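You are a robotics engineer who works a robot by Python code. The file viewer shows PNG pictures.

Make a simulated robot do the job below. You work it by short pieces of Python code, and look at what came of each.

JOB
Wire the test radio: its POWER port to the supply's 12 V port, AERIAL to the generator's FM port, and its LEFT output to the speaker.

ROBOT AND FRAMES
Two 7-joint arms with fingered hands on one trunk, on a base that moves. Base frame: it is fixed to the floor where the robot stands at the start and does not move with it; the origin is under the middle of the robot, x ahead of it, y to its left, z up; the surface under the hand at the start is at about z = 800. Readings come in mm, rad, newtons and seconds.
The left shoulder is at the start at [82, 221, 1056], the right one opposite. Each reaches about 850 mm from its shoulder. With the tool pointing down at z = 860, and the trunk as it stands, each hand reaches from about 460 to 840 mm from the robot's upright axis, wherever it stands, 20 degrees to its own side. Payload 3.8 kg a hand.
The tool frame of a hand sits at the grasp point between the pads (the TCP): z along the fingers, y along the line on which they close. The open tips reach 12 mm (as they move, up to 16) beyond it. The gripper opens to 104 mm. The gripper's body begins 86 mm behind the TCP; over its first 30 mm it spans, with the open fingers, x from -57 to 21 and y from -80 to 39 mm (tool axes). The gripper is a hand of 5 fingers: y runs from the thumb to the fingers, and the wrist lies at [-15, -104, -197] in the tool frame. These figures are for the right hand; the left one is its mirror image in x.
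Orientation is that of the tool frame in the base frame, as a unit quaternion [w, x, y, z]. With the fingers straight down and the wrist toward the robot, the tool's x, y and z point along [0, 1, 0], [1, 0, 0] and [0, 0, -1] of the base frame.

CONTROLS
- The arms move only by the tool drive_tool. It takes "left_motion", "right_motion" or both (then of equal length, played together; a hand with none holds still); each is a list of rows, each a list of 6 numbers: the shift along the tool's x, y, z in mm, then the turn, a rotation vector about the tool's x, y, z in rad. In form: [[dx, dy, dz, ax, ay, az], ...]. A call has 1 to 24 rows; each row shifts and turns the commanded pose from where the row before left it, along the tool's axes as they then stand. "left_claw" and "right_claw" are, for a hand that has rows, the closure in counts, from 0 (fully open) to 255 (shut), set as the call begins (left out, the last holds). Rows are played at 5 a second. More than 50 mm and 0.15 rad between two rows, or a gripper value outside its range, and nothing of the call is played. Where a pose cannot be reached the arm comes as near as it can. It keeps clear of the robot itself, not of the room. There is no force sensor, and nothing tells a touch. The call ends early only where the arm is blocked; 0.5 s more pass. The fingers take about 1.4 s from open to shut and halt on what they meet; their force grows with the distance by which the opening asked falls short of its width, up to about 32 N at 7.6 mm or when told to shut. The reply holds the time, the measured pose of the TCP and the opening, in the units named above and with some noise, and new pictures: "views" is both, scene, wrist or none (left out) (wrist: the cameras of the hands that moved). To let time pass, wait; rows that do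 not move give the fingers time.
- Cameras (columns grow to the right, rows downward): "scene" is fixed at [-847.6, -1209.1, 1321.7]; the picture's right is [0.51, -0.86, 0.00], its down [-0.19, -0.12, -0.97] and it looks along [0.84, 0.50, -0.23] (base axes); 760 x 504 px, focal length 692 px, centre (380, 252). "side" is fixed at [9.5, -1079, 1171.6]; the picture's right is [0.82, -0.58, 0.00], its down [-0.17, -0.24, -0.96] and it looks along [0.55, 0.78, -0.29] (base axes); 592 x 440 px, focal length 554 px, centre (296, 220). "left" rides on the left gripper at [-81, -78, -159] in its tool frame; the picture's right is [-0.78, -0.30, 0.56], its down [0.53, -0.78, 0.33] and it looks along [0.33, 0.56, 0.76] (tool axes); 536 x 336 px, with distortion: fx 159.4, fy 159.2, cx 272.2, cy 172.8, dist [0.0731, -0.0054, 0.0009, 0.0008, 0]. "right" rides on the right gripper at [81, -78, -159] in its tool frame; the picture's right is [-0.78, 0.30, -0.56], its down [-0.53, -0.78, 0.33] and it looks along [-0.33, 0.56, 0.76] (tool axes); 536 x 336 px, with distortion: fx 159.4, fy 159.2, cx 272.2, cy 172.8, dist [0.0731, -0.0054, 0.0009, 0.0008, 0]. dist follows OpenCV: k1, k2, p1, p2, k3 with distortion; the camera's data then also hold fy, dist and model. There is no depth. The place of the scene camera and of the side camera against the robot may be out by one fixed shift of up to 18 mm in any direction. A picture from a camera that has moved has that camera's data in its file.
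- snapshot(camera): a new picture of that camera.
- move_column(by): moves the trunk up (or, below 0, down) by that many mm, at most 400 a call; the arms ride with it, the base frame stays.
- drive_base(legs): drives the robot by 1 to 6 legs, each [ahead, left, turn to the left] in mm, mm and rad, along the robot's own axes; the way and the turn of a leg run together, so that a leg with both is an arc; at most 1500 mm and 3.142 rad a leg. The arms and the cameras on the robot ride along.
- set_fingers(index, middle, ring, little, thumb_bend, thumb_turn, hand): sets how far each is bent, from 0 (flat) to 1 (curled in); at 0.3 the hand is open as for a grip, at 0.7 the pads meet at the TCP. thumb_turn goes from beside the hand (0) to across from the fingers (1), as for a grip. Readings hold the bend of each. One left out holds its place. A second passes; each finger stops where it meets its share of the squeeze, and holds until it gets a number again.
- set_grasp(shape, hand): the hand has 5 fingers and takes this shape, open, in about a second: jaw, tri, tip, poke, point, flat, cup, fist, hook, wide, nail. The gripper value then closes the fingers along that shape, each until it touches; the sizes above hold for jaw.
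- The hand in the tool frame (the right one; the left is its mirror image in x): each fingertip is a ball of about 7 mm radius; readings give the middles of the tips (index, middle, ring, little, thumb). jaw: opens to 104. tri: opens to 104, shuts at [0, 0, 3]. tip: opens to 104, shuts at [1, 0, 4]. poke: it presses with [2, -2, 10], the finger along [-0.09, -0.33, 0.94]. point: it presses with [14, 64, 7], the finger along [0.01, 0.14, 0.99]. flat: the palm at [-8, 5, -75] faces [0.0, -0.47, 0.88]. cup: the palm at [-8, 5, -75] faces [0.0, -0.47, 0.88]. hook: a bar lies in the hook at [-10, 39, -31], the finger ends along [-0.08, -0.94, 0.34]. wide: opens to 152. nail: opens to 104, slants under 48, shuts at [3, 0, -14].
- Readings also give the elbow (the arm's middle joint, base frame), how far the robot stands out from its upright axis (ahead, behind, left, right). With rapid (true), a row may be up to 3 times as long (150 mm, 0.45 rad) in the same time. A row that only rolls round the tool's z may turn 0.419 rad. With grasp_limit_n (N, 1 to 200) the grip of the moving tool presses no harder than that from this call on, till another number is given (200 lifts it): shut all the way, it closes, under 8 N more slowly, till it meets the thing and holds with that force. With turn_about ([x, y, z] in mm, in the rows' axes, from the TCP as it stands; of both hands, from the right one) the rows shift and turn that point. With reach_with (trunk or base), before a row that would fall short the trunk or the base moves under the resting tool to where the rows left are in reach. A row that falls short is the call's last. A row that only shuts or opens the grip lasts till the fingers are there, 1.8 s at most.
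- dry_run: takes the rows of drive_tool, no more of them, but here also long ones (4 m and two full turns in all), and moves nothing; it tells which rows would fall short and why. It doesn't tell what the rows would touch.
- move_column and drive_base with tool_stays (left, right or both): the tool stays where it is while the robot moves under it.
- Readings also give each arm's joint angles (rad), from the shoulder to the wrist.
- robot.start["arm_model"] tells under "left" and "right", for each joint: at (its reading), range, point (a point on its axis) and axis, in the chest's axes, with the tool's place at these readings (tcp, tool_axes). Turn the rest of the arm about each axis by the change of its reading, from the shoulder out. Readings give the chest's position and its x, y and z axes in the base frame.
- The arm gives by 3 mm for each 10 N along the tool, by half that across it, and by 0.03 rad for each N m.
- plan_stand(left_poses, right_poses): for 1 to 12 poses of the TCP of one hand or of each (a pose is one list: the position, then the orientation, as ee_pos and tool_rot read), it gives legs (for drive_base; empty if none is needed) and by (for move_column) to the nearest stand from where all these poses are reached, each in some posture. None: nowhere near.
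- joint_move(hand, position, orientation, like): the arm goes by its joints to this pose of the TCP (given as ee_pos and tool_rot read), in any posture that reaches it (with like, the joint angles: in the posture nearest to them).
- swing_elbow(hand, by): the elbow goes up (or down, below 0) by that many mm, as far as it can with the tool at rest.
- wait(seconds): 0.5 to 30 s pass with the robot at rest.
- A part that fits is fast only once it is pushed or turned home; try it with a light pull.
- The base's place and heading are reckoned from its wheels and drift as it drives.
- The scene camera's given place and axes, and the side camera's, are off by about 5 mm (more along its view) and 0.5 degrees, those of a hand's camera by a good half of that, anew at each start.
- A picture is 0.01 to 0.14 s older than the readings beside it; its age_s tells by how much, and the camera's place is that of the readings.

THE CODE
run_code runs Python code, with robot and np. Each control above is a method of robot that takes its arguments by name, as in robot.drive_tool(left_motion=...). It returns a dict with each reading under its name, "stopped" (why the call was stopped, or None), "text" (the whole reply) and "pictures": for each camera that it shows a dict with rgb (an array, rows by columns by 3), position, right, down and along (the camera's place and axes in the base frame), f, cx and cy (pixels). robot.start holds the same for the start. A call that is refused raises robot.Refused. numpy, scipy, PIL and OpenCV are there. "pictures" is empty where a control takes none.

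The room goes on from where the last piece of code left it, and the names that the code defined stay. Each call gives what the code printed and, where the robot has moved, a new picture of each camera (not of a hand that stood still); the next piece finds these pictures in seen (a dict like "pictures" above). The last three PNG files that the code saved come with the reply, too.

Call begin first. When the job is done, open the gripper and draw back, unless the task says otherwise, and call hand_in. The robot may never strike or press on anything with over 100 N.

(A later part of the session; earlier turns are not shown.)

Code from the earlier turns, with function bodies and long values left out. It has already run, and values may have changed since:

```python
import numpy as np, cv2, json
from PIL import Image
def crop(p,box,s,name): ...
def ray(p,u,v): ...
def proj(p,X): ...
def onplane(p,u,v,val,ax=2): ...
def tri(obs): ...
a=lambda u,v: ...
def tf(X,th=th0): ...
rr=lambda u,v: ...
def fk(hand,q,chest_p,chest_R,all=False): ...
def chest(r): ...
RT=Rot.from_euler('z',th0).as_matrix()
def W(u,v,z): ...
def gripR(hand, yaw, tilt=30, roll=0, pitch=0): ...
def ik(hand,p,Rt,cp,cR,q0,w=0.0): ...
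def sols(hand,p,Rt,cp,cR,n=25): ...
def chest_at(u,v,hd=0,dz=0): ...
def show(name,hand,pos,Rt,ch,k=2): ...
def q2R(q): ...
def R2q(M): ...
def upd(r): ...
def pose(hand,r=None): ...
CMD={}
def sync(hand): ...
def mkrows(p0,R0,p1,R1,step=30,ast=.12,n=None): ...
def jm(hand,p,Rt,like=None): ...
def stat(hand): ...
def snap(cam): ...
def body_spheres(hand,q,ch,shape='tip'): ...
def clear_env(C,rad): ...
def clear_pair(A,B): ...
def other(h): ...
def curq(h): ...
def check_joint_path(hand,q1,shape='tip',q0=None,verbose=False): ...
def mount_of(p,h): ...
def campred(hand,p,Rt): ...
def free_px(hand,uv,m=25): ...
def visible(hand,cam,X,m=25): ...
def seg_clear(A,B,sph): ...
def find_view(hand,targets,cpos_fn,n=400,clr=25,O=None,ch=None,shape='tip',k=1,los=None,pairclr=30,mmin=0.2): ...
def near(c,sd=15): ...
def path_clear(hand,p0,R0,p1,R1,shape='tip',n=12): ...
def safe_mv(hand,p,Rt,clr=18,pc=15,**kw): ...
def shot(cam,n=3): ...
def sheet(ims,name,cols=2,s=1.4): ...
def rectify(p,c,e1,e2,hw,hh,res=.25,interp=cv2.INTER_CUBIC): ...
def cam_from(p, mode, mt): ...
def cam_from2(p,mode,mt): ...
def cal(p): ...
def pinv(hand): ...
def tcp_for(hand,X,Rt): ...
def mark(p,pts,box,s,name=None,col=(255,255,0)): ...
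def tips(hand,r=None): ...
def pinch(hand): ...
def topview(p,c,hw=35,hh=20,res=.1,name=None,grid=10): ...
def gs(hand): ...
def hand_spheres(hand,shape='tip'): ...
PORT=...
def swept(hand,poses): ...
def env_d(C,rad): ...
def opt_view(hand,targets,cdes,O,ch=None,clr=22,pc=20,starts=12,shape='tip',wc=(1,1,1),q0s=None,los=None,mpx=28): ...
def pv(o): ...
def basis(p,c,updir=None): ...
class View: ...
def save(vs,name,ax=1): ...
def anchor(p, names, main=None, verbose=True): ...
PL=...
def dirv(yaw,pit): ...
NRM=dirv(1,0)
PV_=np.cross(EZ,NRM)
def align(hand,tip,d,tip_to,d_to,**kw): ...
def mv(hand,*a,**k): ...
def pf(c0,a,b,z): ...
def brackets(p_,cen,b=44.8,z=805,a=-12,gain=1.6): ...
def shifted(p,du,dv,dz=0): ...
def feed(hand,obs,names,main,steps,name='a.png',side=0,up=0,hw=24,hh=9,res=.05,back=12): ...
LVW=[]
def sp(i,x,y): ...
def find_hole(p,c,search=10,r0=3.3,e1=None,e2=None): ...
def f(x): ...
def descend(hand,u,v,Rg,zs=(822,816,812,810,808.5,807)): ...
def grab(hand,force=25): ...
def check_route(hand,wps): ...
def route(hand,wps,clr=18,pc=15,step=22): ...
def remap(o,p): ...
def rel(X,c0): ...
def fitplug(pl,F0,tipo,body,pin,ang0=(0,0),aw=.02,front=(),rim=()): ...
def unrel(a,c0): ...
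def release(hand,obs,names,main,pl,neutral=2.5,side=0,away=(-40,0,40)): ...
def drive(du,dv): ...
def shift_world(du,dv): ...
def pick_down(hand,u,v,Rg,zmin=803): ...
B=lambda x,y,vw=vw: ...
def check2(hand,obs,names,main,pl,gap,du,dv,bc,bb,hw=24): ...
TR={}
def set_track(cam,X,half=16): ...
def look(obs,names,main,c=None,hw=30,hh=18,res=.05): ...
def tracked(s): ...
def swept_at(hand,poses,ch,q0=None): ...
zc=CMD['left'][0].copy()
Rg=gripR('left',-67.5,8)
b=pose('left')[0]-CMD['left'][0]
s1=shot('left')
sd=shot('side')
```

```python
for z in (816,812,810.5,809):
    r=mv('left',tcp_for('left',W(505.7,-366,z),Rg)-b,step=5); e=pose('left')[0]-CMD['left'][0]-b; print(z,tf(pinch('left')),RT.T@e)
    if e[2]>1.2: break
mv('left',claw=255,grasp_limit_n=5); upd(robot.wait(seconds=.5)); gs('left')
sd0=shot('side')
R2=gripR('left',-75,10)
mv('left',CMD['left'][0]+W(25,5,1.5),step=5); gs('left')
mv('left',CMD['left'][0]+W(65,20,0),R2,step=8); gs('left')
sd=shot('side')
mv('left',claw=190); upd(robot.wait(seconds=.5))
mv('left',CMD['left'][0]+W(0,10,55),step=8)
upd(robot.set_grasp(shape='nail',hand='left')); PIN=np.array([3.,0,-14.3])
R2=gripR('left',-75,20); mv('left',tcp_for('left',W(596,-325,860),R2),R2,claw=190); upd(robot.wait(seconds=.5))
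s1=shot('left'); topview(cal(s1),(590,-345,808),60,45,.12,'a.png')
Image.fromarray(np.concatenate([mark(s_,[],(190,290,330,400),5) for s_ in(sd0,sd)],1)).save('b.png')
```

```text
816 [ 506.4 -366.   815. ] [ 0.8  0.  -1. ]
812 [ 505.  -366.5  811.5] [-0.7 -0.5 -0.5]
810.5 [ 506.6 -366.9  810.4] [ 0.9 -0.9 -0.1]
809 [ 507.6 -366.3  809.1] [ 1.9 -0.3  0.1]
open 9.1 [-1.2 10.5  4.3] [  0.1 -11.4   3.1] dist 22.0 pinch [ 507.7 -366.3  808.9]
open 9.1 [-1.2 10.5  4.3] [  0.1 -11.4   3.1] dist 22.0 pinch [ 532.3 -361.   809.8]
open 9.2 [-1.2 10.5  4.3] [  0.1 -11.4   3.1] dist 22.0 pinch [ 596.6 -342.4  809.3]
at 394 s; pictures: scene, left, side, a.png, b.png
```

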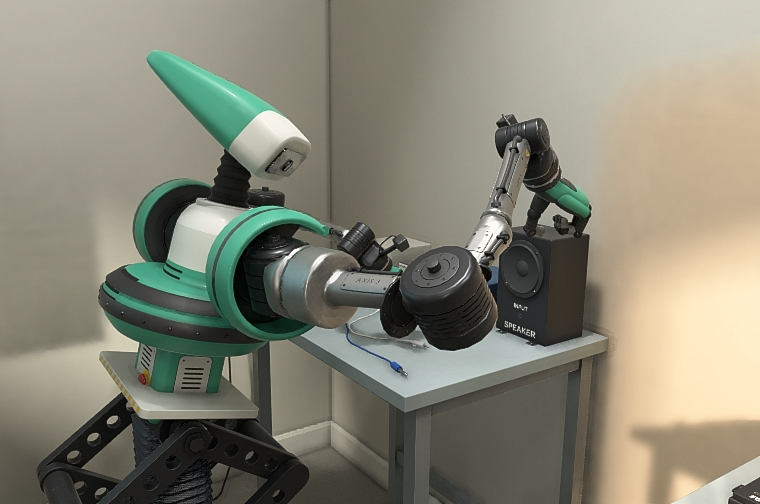

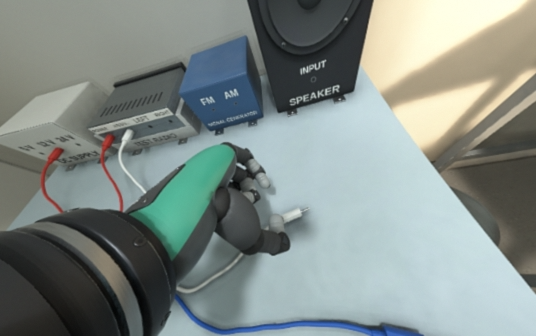

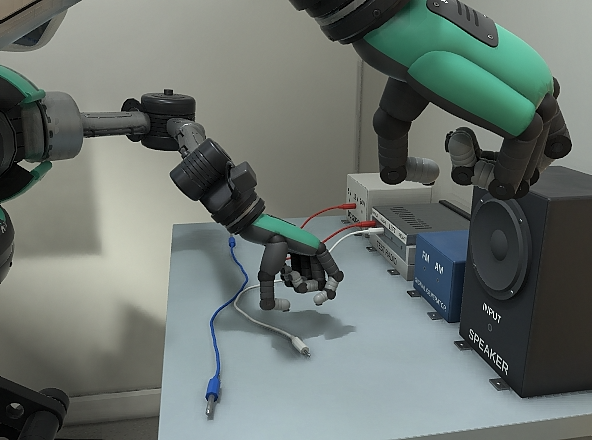

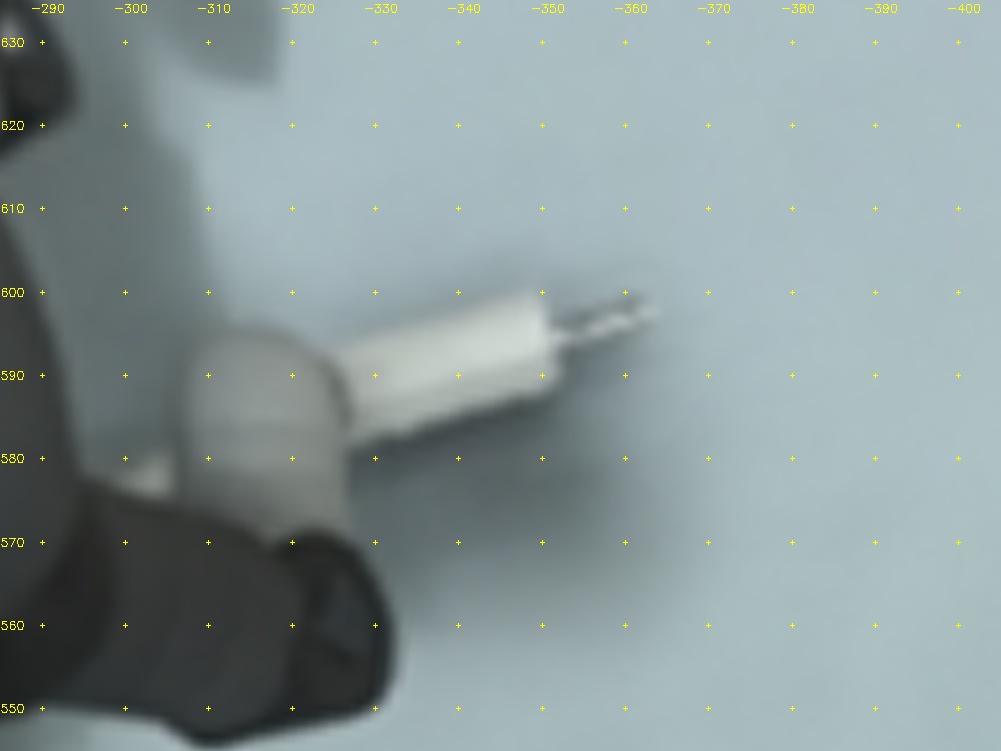

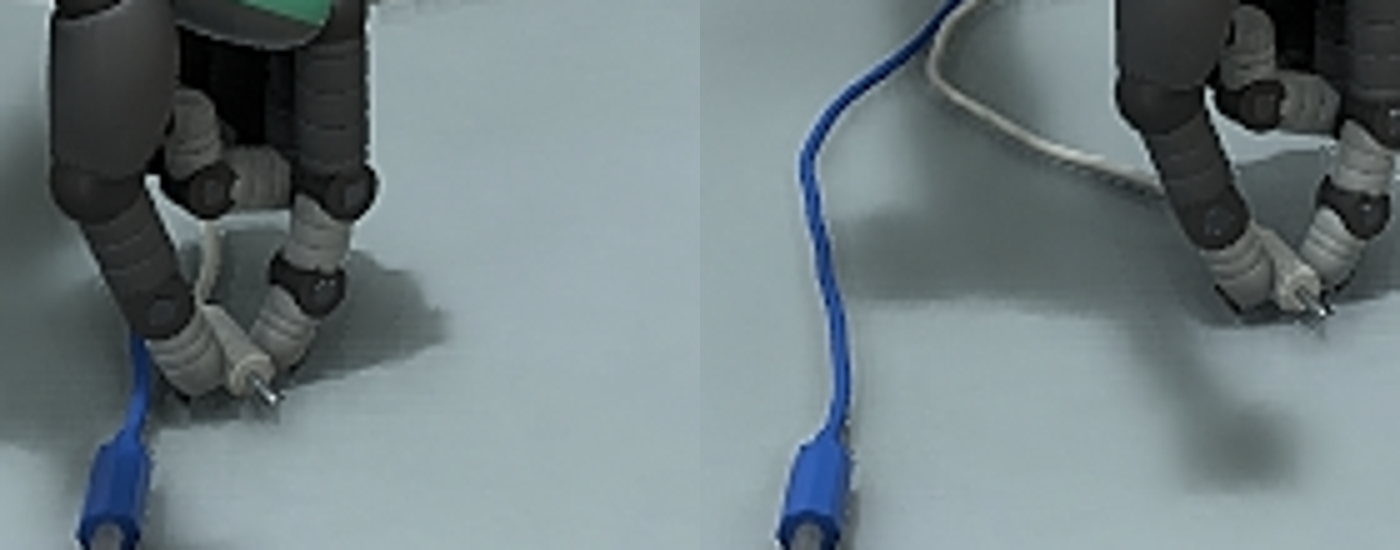

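```python
Rg=gripR('left',-74.4,19)
s2=pick_down('left',589.8,-334.8,Rg); topview(cal(s2),(590,-335,809),40,24,.1,'b.png');
```

```text
bias [1.5 2.7 0.2]
812.0 [ 587.9 -335.1  811.3] [-1.9 -0.3 -0.7] 27.2 [-1.8, 20.6, -14.2] [-3.0, -21.4, -15.0]
810.5 [ 589.9 -334.8  809.7] [ 0.1 -0.1 -0.8] 27.2 [-1.8, 20.6, -14.2] [-3.0, -21.4, -15.0]
809.0 [ 588.1 -334.5  810.8] [-1.7  0.2  1.8] 27.2 [-1.8, 20.6, -14.2] [-3.0, -21.4, -15.0]
807.5 [ 589.7 -335.2  808.4] [-0.1 -0.5  0.9] 27.5 [-1.8, 20.6, -14.2] [-3.0, -21.4, -15.0]
806.0 [ 589.7 -335.4  807.9] [-0.1 -0.7  1.9] 27.6 [-1.8, 20.6, -14.2] [-3.0, -21.4, -15.0]
!! off by 4.9 mm 0.6 deg clock: 399.4
804.5 [ 589.1 -335.4  808.7] [-0.7 -0.7  4.2] 27.6 [-1.8, 20.6, -14.2] [-2.4, -21.1, -15.8]
at 399 s; pictures: scene, left, side, a.png, b.png
```

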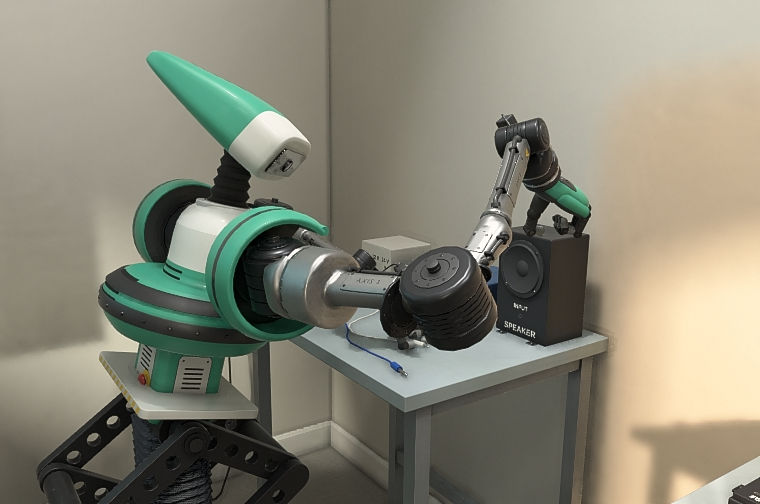

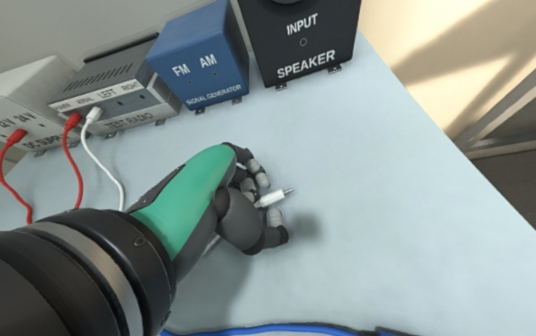

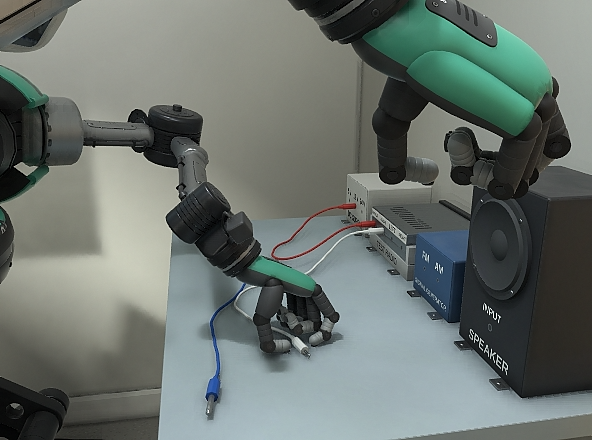

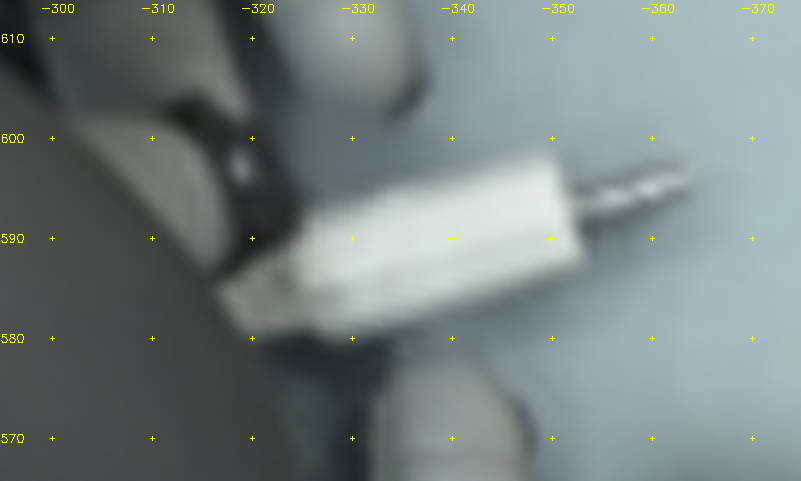

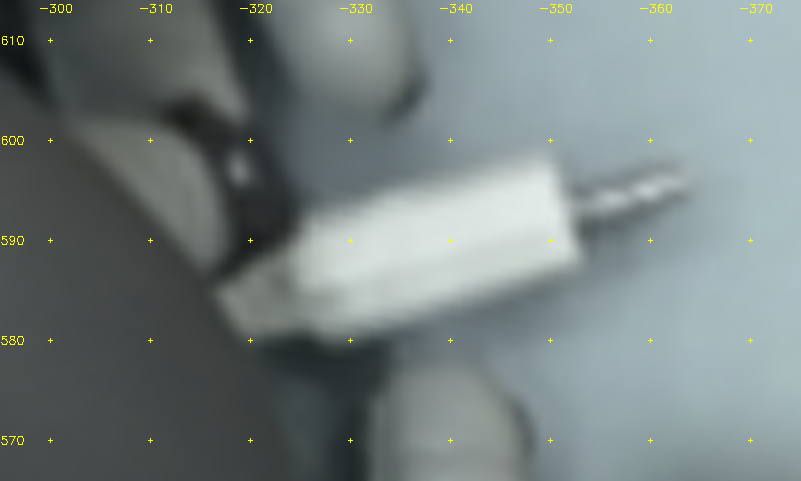

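```python
mv('left',CMD['left'][0]+W(0,0,1.5)); grab('left')
c0=W(*PORT['FM']); Ri=gripR('left',1,14,-33)
mv('left',tcp_for('left',W(600,-330,860),Rg),step=12)
print(path_clear('left',*CMD['left'],tcp_for('left',c0-64*NRM+3*PV_,Ri),Ri))
mv('left',tcp_for('left',c0-64*NRM+3*PV_,Ri),Ri,step=12,ast=.08); gs('left'); stat('left')
O=swept('left',[(tcp_for('left',c0-g*NRM+3*PV_,R_),R_) for g in(64,40,14) for R_ in(Ri,gripR('left',1,10,-33))])
allr=[]
for cd in ([-100,-115,50],[-80,-125,30]):
    res=opt_view('right',[c0,c0-45*NRM],tuple(np.array(PORT['FM'])+cd),O,starts=10,q0s=np.array([1.48,0.43,-1.49,1.59,1.94,-0.42,2.41]),mpx=36,clr=25,pc=25); print(cd)
    for o in res[:2]: pv(o); allr.append(o)
```

```text
open 7.4 [ -4.7   9.  -13.4] [ -2.6 -12.4 -16.1] dist 21.7 pinch [ 589.2 -335.5  808.5]
open 6.3 [ -4.3   9.  -12.9] [ -3.1 -13.9 -14.5] dist 23.0 pinch [ 589.7 -336.   817.1]
open 5.1 [ -5.3   7.7 -13.6] [ -2.3 -13.6 -15.2] dist 21.6 pinch [ 589.5 -334.8  817.6]
(23.382457210493385, 229.56958649383046)
open 4.9 [ -5.3   7.7 -13.6] [ -3.1 -12.5 -15.5] dist 20.4 pinch [ 738.7 -212.7  852.1]
left T [ 739.4 -220.7  839.9] err [0.2 2.5 1.3] rot [-0.22, -0.06, 0.11] open 4.9 q [1.689, 0.548, -1.396, 1.41, 1.243, -1.587, 2.559] elb [ 434.6   15.6 1030.8]
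[-100, -115, 50]
cost 54 cam [ 694. -361.  914.] tcp [ 611. -186.  891.] env 24 pair 24 vis 0.00 [1.21, 0.49, -1.14, 1.65, 1.87, -0.79, 2.41] elb [ 407. -668.  914.] px [34. 34.]
cost 55 cam [ 694. -361.  914.] tcp [ 611. -187.  891.] env 24 pair 24 vis 0.00 [1.5, 0.56, -1.51, 1.65, 2.26, -0.58, 2.23] elb [ 430. -683.  979.] px [34. 34.]
[-80, -125, 30]
cost 79 cam [ 706. -372.  901.] tcp [ 612. -201.  898.] env 24 pair 24 vis 0.00 [1.33, 0.55, -1.31, 1.59, 2.3, -0.74, 2.09] elb [ 415. -683.  942.] px [33. 34.]
cost 79 cam [ 706. -373.  900.] tcp [ 612. -202.  899.] env 24 pair 24 vis 0.00 [1.3, 0.55, -1.28, 1.59, 2.28, -0.75, 2.1] elb [ 413. -683.  936.] px [33. 34.]
at 409 s; pictures: scene, left, side, a.png
```

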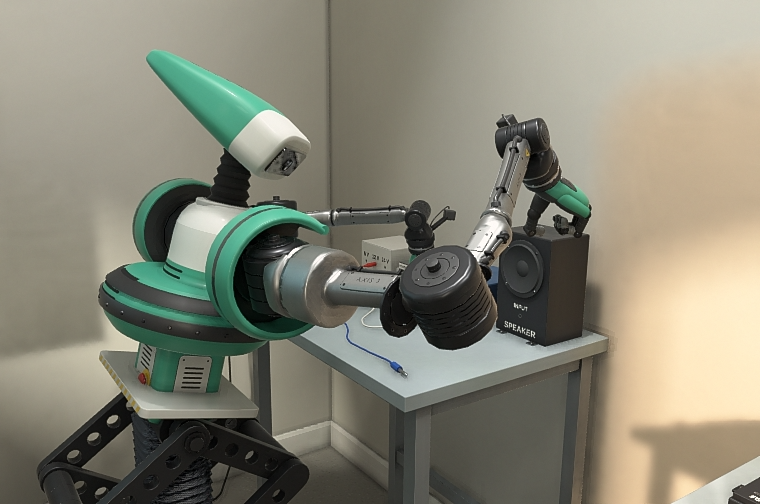

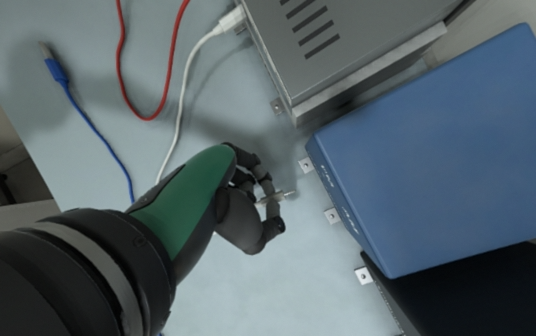

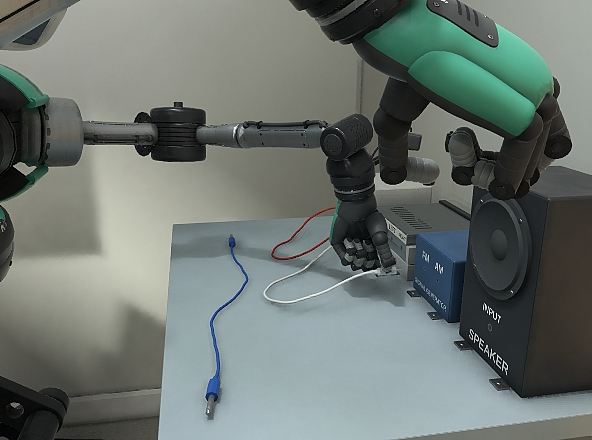

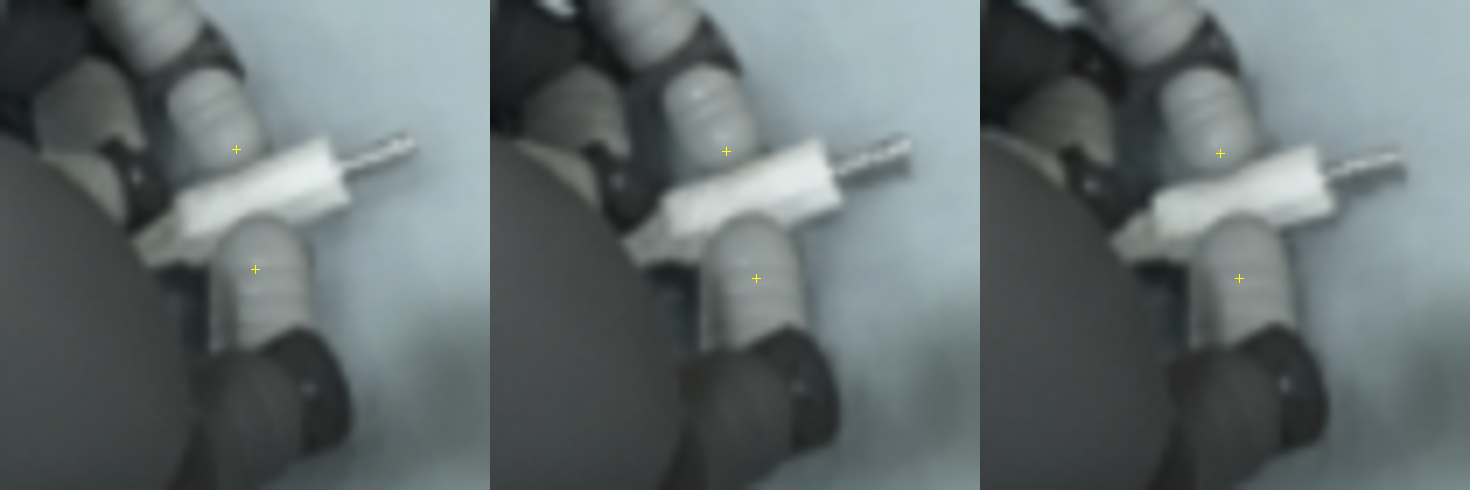

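```python
ob=allr[2]
route('right',[(ob['p']+W(-30,-230,130),ob['R']),(ob['p']+W(-20,-90,25),ob['R']),(ob['p'],ob['R'])])
```

```text
leg [143. 201.]
  leg [49. 87.]
  leg [24. 23.]
every row is in reach
right T [ 581.8 -428.6 1027.9] err [-0.2  2.6 -0.1] rot [0.18, 0.22, 0.21] open 27.0 q [1.557, 1.227, -1.258, 1.864, 2.712, -1.11, 2.012] elb [ 304.8 -821.  1032.9]
right T [ 591.3 -290.1  923.2] err [-0.7  1.1  0.2] rot [0.09, 0.12, 0.14] open 27.0 q [1.415, 0.862, -1.365, 1.803, 2.505, -0.784, 1.993] elb [ 377.9 -758.2  979.8]
right T [ 611.6 -199.9  899.9] err [-0.5  1.3  1.9] rot [0.06, 0.03, 0.19] open 27.0 q [1.414, 0.569, -1.408, 1.604, 2.414, -0.693, 2.035] elb [ 419.6 -685.5  960.7]
at 418 s; pictures: scene, right, side
```

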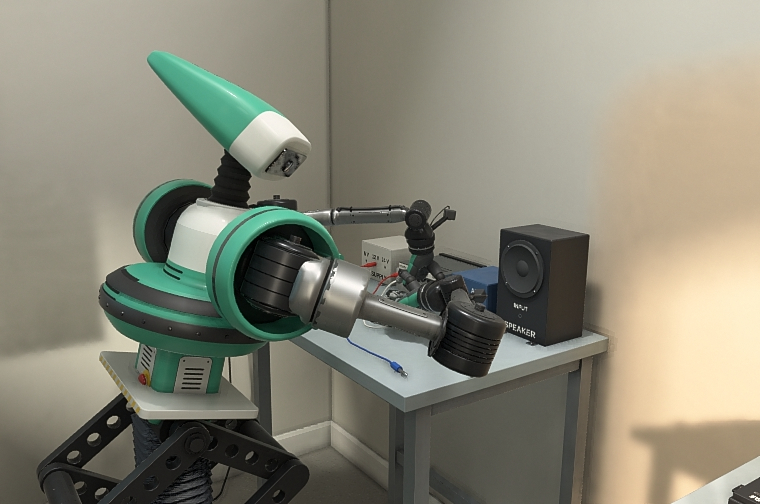

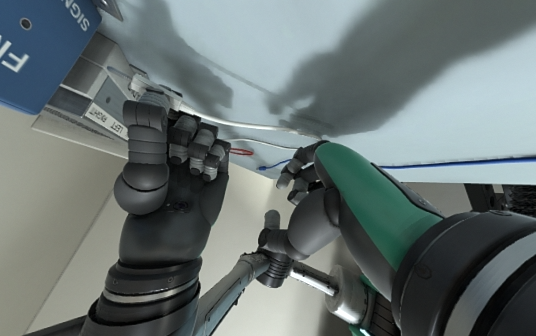

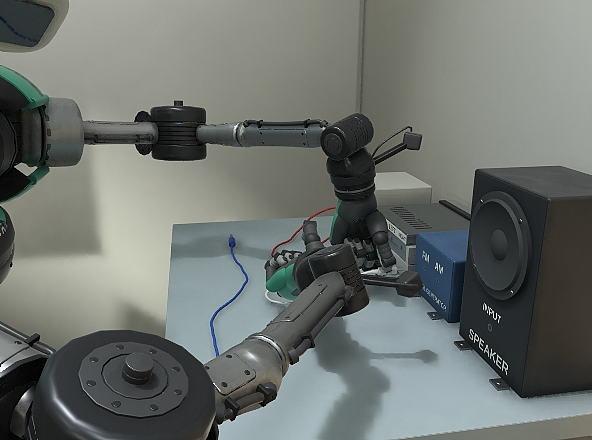

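```python
mv('left',CMD['left'][0]+17*NRM,step=6); upd(robot.wait(seconds=.5)); gs('left')
gc=(W(*PORT['FM'])+W(*PORT['AM']))/2
so=shot('right'); sw=shot('left')
co=anchor(so,['FM'],'FM'); cw=cal(sw)
c=c0-24*NRM; vo=View(co,c); vw=View(cw,c); vo.cross(c0); vw.cross(c0); vo.ticks(); vw.ticks()
save([vo,vw],'a.png',0)
refs=[anchor(LVW[1],['FM','AM']),anchor(LVW[0],['FM','AM'])]
Image.fromarray(np.concatenate([brackets(p_,gc,b=33) for p_ in refs+[cw]],0)).save('b.png')
```

```text
open 4.9 [ -5.3   8.3 -13.1] [ -4.1 -12.6 -15.4] dist 21.1 pinch [ 755.5 -212.8  851.5]
anchor ['FM'] [ 1.  -0.5  0.3] [-0.  -0.1 -0.2] res [-0. -0.]
anchor ['FM', 'AM'] [ 0.4  1.8 -0.1] [ 0.  -0.   0.2] res [ 0.1  0.  -0.1  0. ]
anchor ['FM', 'AM'] [ 0.2  1.5 -0.3] [ 0.2 -0.1  0.2] res [-0.1  0.2  0.  -0.1]
at 419 s; pictures: scene, left, side, a.png, b.png
```

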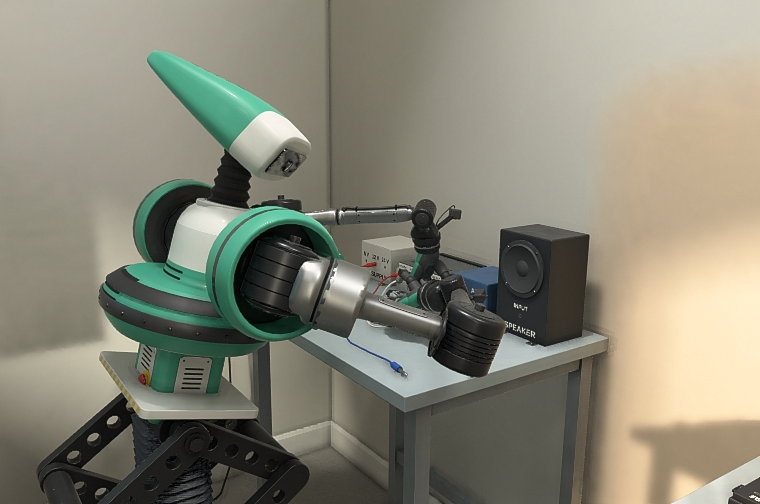

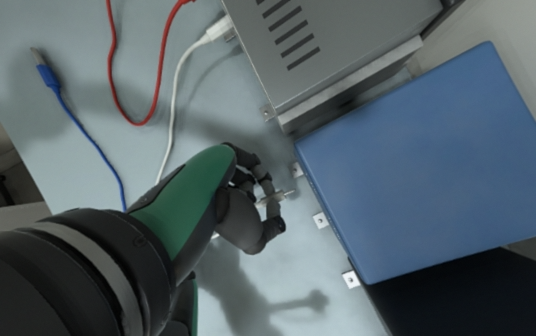

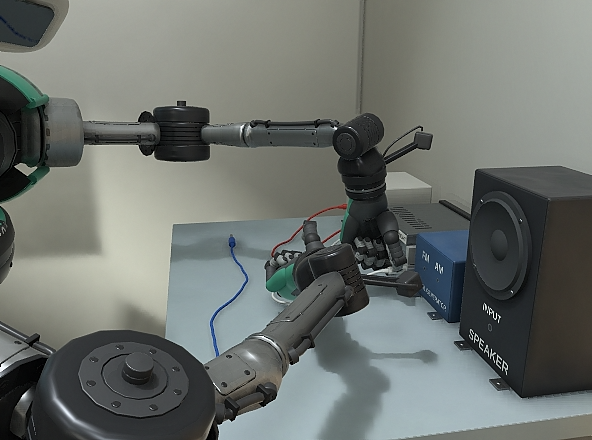

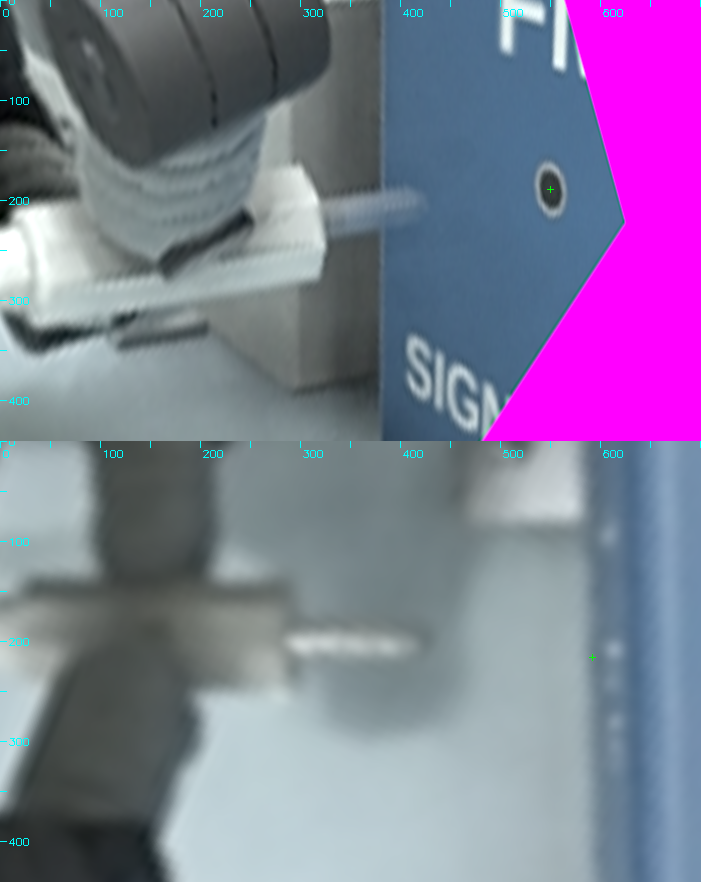

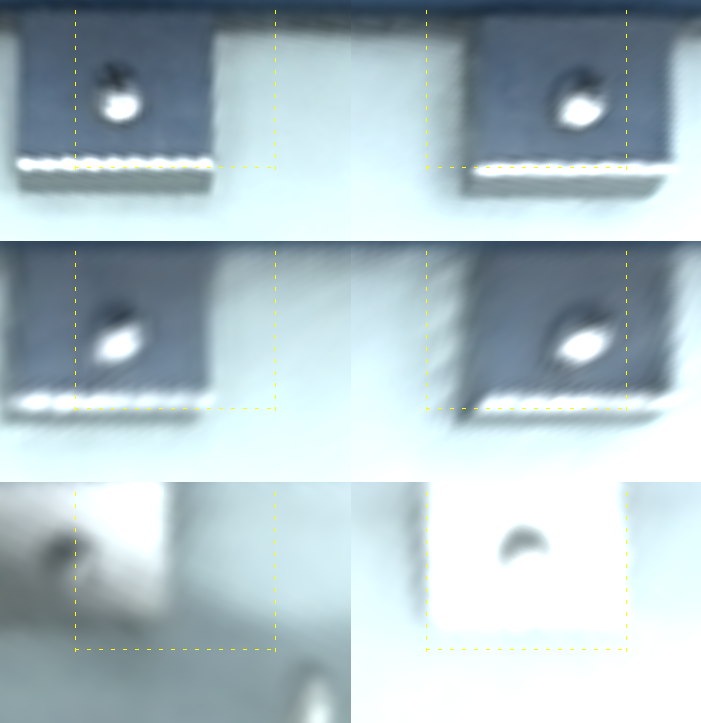

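```python
cw2=shifted(cw,-1.0,-4.9); A=vo.obs; B=lambda x,y,vw=vw: remap(vw.obs(x,y),cw2)
F,d=fitplug(PL['white'],c0-29*NRM,[A(428,201),B(431,200)],[A(295,166),A(30,207),A(318,279),A(60,318),B(30,141),B(280,141),B(220,251),B(285,255)],[A(340,199),A(340,229),A(400,188),A(400,218)],(0,2),front=[B(295,198)],rim=[A(326,240)])
vo2=View(co,c); vw2=View(cw2,c); vo2.cross(c0); vw2.cross(c0);vo2.plug(F,d,PL['white']);vw2.plug(F,d,PL['white']);save([vo2,vw2],'b.png',0)
tip=F+d*PL['white']['L']
if np.linalg.norm(rel(tip,c0)-[-16,-3,0])<5:
    align('left',tip,d,c0-6*NRM,dirv(1,.3),step=2.5,ast=.03); upd(robot.wait(seconds=.5)); stat('left'); gs('left')
    check2('left','right',['FM'],'FM','white',6,-1.0,-4.9,gc,38.35)
```

```text
F [ 772.3 -220.   852.3] tip rel [-16.9  -2.8   1.8] yaw -0.7 pitch 1.3 dr [-0.2 -0.1] res [-0.   0.1  0.1 -0.1  0.1  0.  -0.1  0.1  0.   0.3 -0.1 -0.2  0.4 -0.3 -0.1  0.2 -0.1  0.2 -0.  -0.1  0.1 -0.2]
left T [ 768.1 -218.1  838.7] err [1.2 2.7 1.4] rot [-0.38, -0.3, -0.24] open 4.9 q [1.714, 0.466, -1.405, 1.232, 1.257, -1.573, 2.489] elb [ 445.6   -3.5 1034.7]
open 4.9 [ -5.3   8.3 -13.1] [ -4.1 -12.6 -15.4] dist 21.1 pinch [ 767.4 -210.1  850.9]
anchor ['FM'] [ 1.  -0.6  0.2] [-0.  -0.1 -0.2] res [-0. -0.]
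at 421 s; pictures: scene, left, side, b.png, a.png
```

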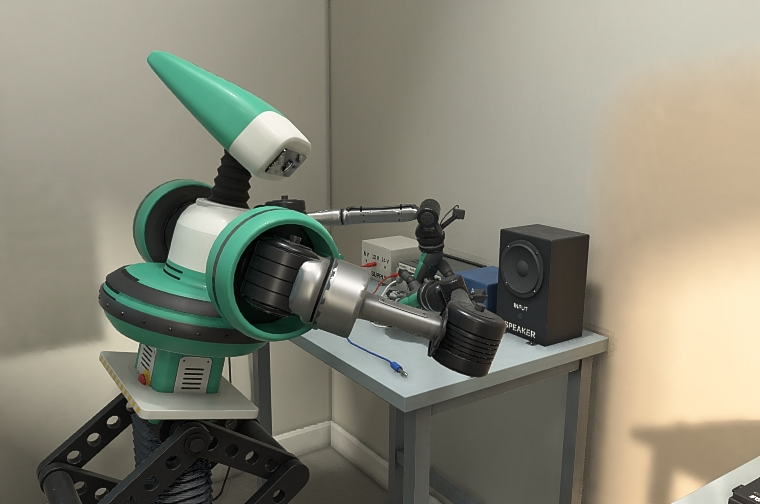

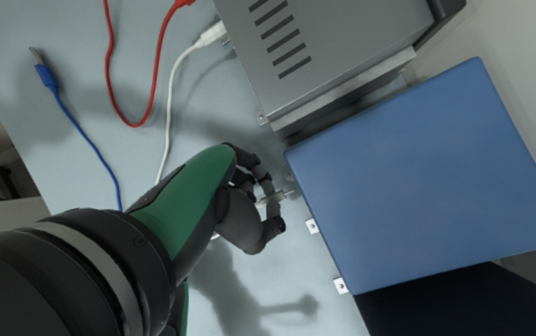

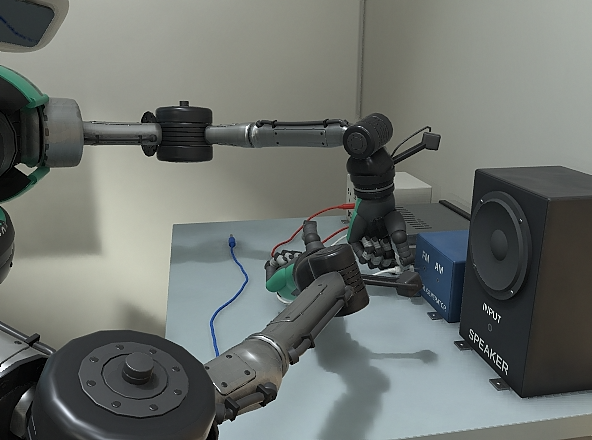

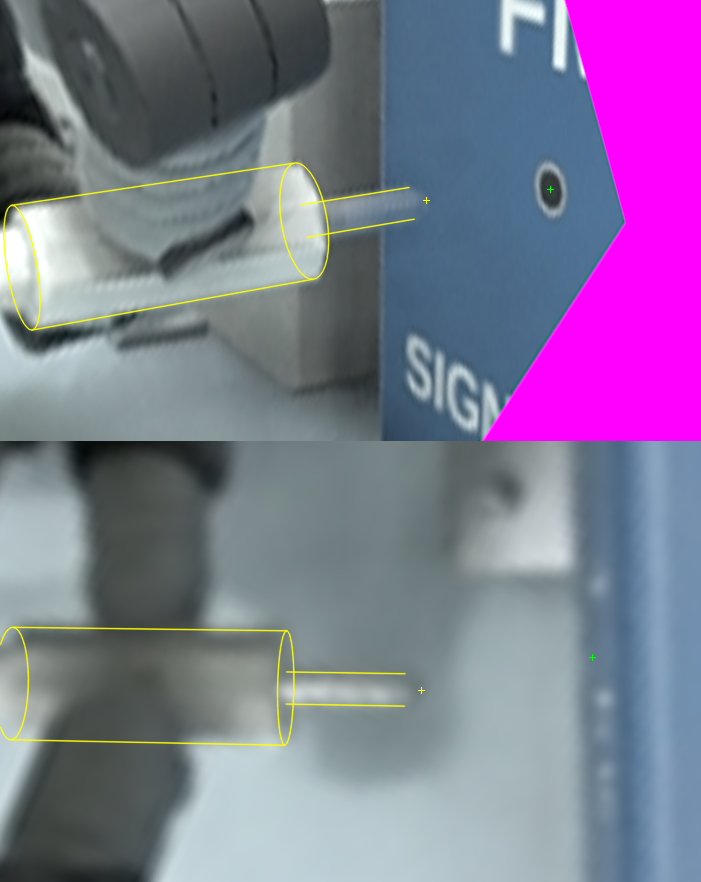

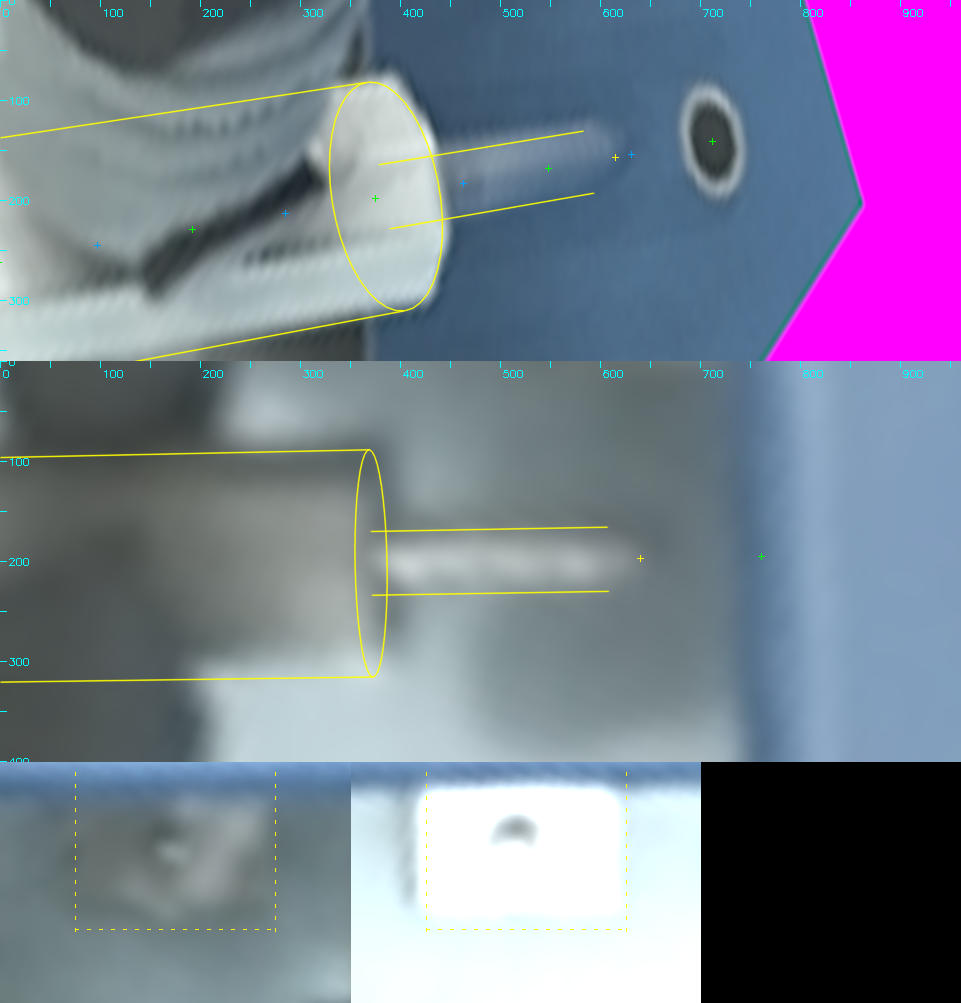

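```python
co=anchor(shot('right'),['FM'],'FM')
set_track(co,c0+W(0,21,-27),12); print(TR['box'])
vs=feed('left','right',None,'FM',[4,2,2],up=-.3,hw=22,hh=8,back=10)
```

```text
anchor ['FM'] [ 1.  -0.6  0.2] [-0.  -0.1 -0.2] res [-0. -0.]
(np.int64(64), np.int64(7), np.int64(88), np.int64(31))
4 err [0.8 2.6 0.5] open 4.7 [ -4.9   8.5 -13.2] [ -4.1 -12.6 -15.4] track -0.01 0.01 cc 0.99
2 err [0.6 1.4 0.8] open 4.7 [ -4.9   8.5 -13.2] [ -4.1 -12.6 -15.4] track -0.06 -0.16 cc 0.97
2 err [-0.2  2.3  1.5] open 4.7 [ -4.9   8.5 -13.2] [ -4.1 -12.6 -15.4] track -0.07 -0.21 cc 0.97
at 425 s; pictures: scene, left, side, a.png
```

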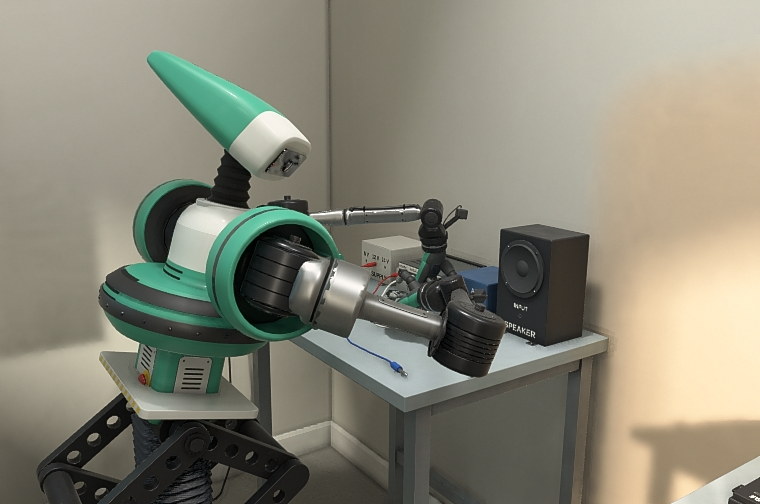

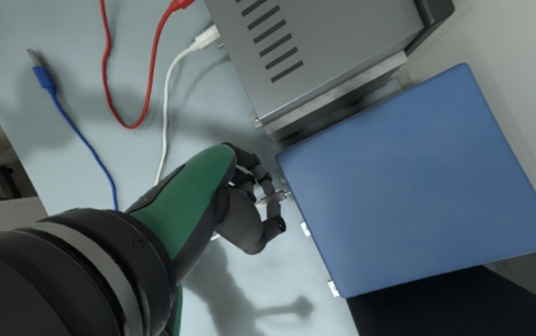

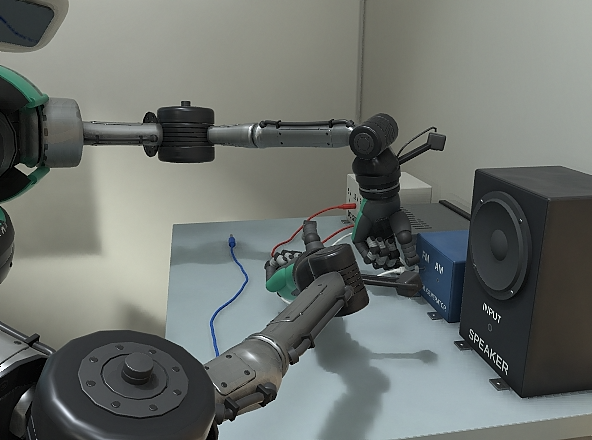

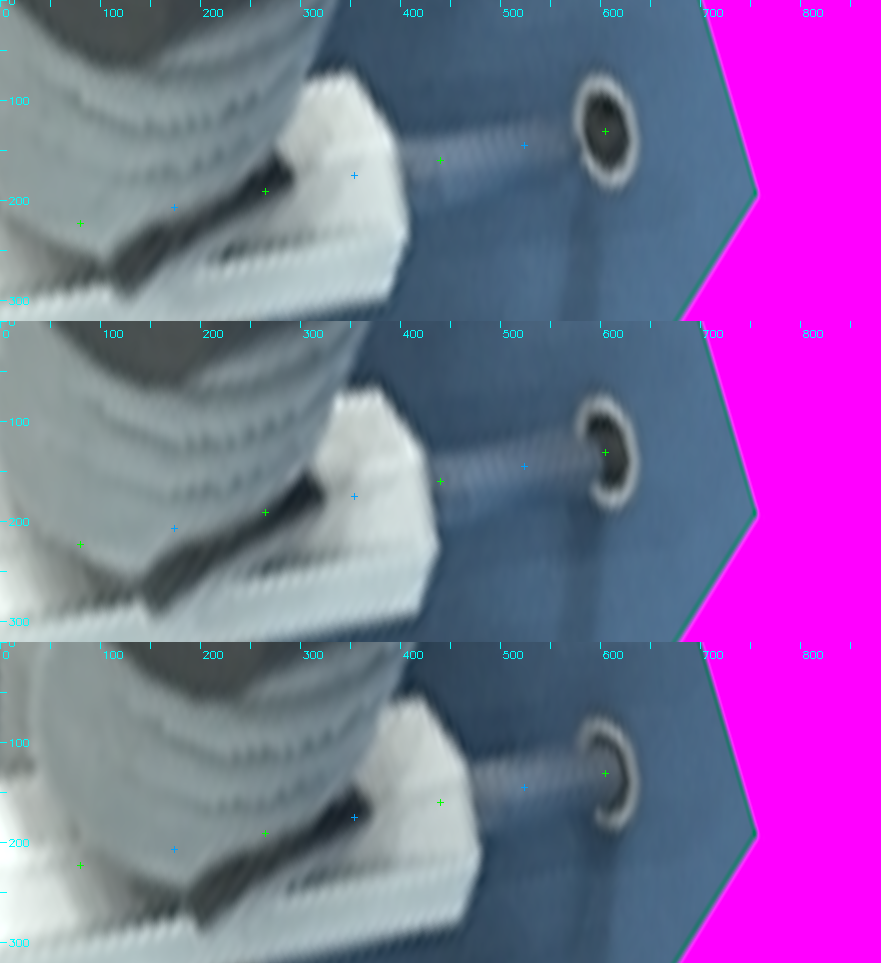

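```python
vs=feed('left','right',None,'FM',[3,3,3,3],hw=22,hh=8,back=10)
```

```text
3 err [0.5 2.2 3.4] open 4.3 [ -3.7   8.6 -13.1] [ -4.1 -12.6 -15.4] track -0.19 -0.36 cc 0.96
3 err [-0.4  2.3  2.3] open 4.1 [ -3.7   8.6 -13.1] [ -3.  -12.9 -14.3] track -0.28 -0.72 cc 0.96
3 err [0.4 0.9 2.3] open 4.1 [ -3.7   8.6 -13.1] [ -3.2 -11.6 -15.1] track -0.74 -1.55 cc 0.95
3 err [-1.8  2.3  2.7] open 4.1 [ -3.7   8.6 -13.1] [ -2.7 -12.  -14.8] track -1.47 -2.59 cc 0.94
at 430 s; pictures: scene, left, side, a.png
```

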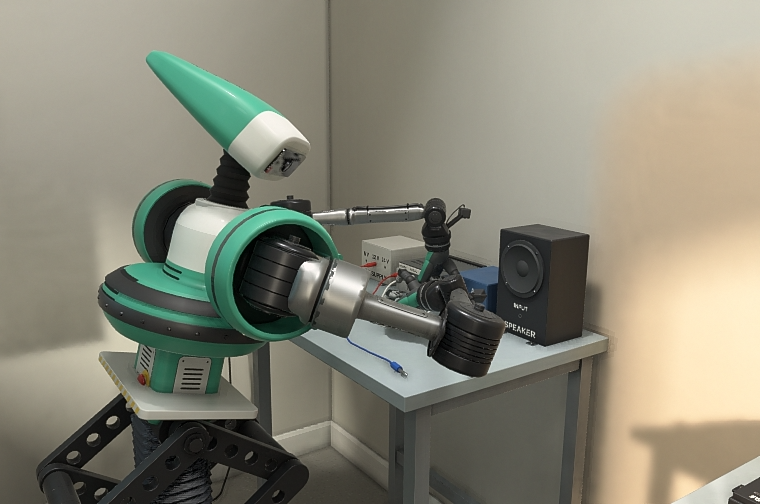

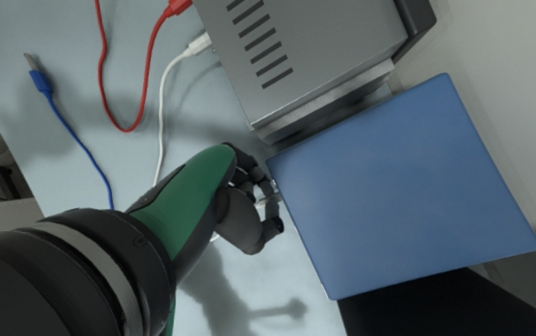

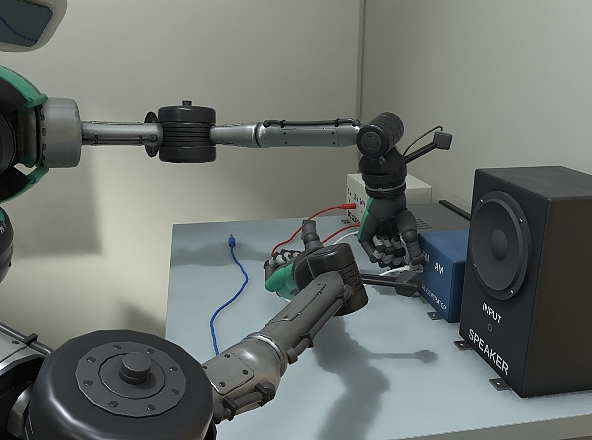

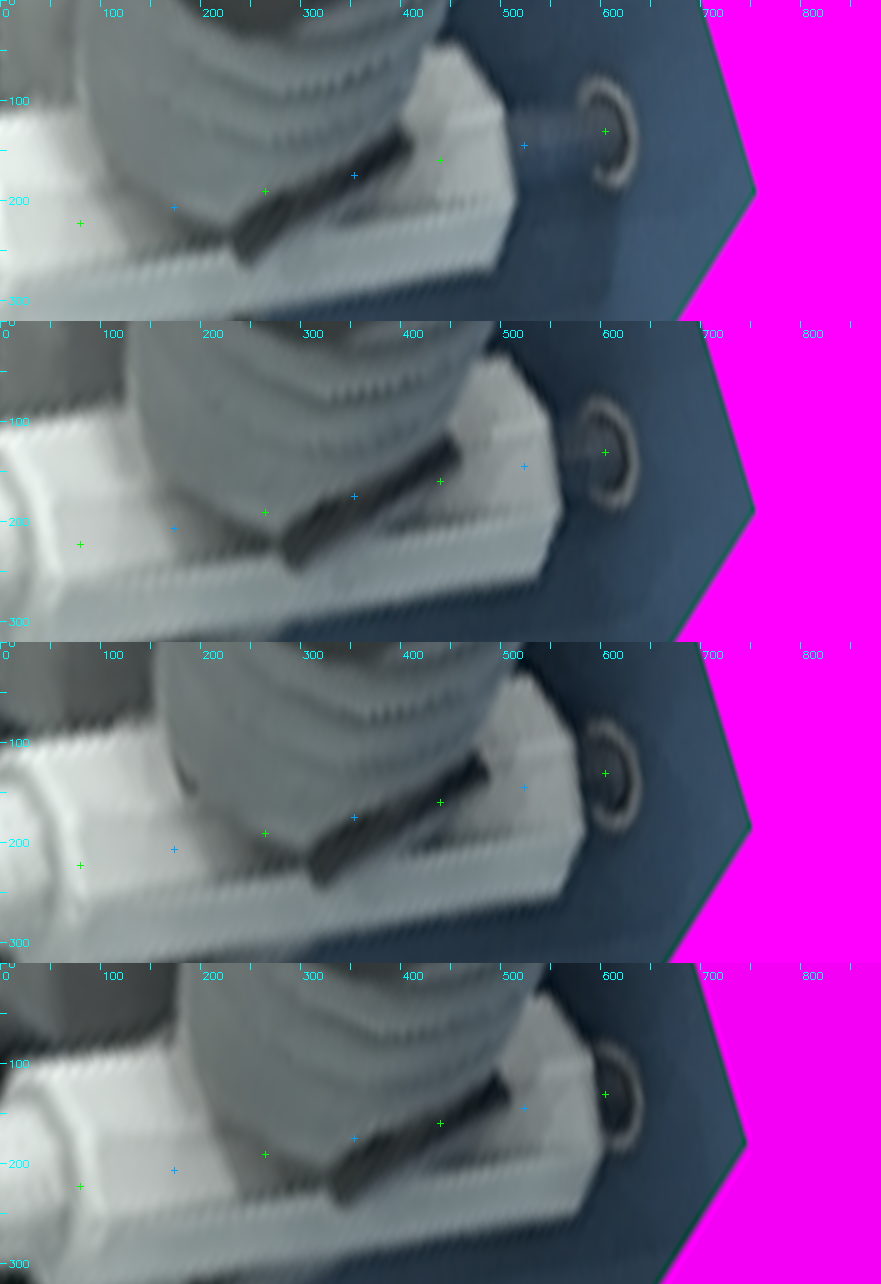

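```python
vs=feed('left','right',None,'FM',[2.5,2,1.5,1.5],up=-.3,hw=22,hh=8,back=10)
```

```text
!! off by 5.5 mm 0.2 deg clock: 431.2
2.5 err [-3.4  2.5  3.6] open 4.1 [ -3.7   8.6 -13.1] [ -2.7 -12.  -14.8] track -1.64 -2.96 cc 0.94
2 err [-1.6  1.6  2.3] open 3.6 [ -3.9   6.8 -12.9] [ -2.7 -12.  -14.8] track -1.07 -2.06 cc 0.95
1.5 err [-2.6  1.4  2.3] open 3.6 [ -3.9   6.8 -12.9] [ -2.7 -12.  -14.8] track -1.69 -3.12 cc 0.94
!! off by 5.3 mm 0.2 deg clock: 434.4
1.5 err [-3.1  2.6  3.4] open 3.6 [ -4.3   8.4 -12.9] [ -2.7 -12.  -14.8] track -1.76 -3.31 cc 0.93
at 435 s; pictures: scene, left, side, a.png
```

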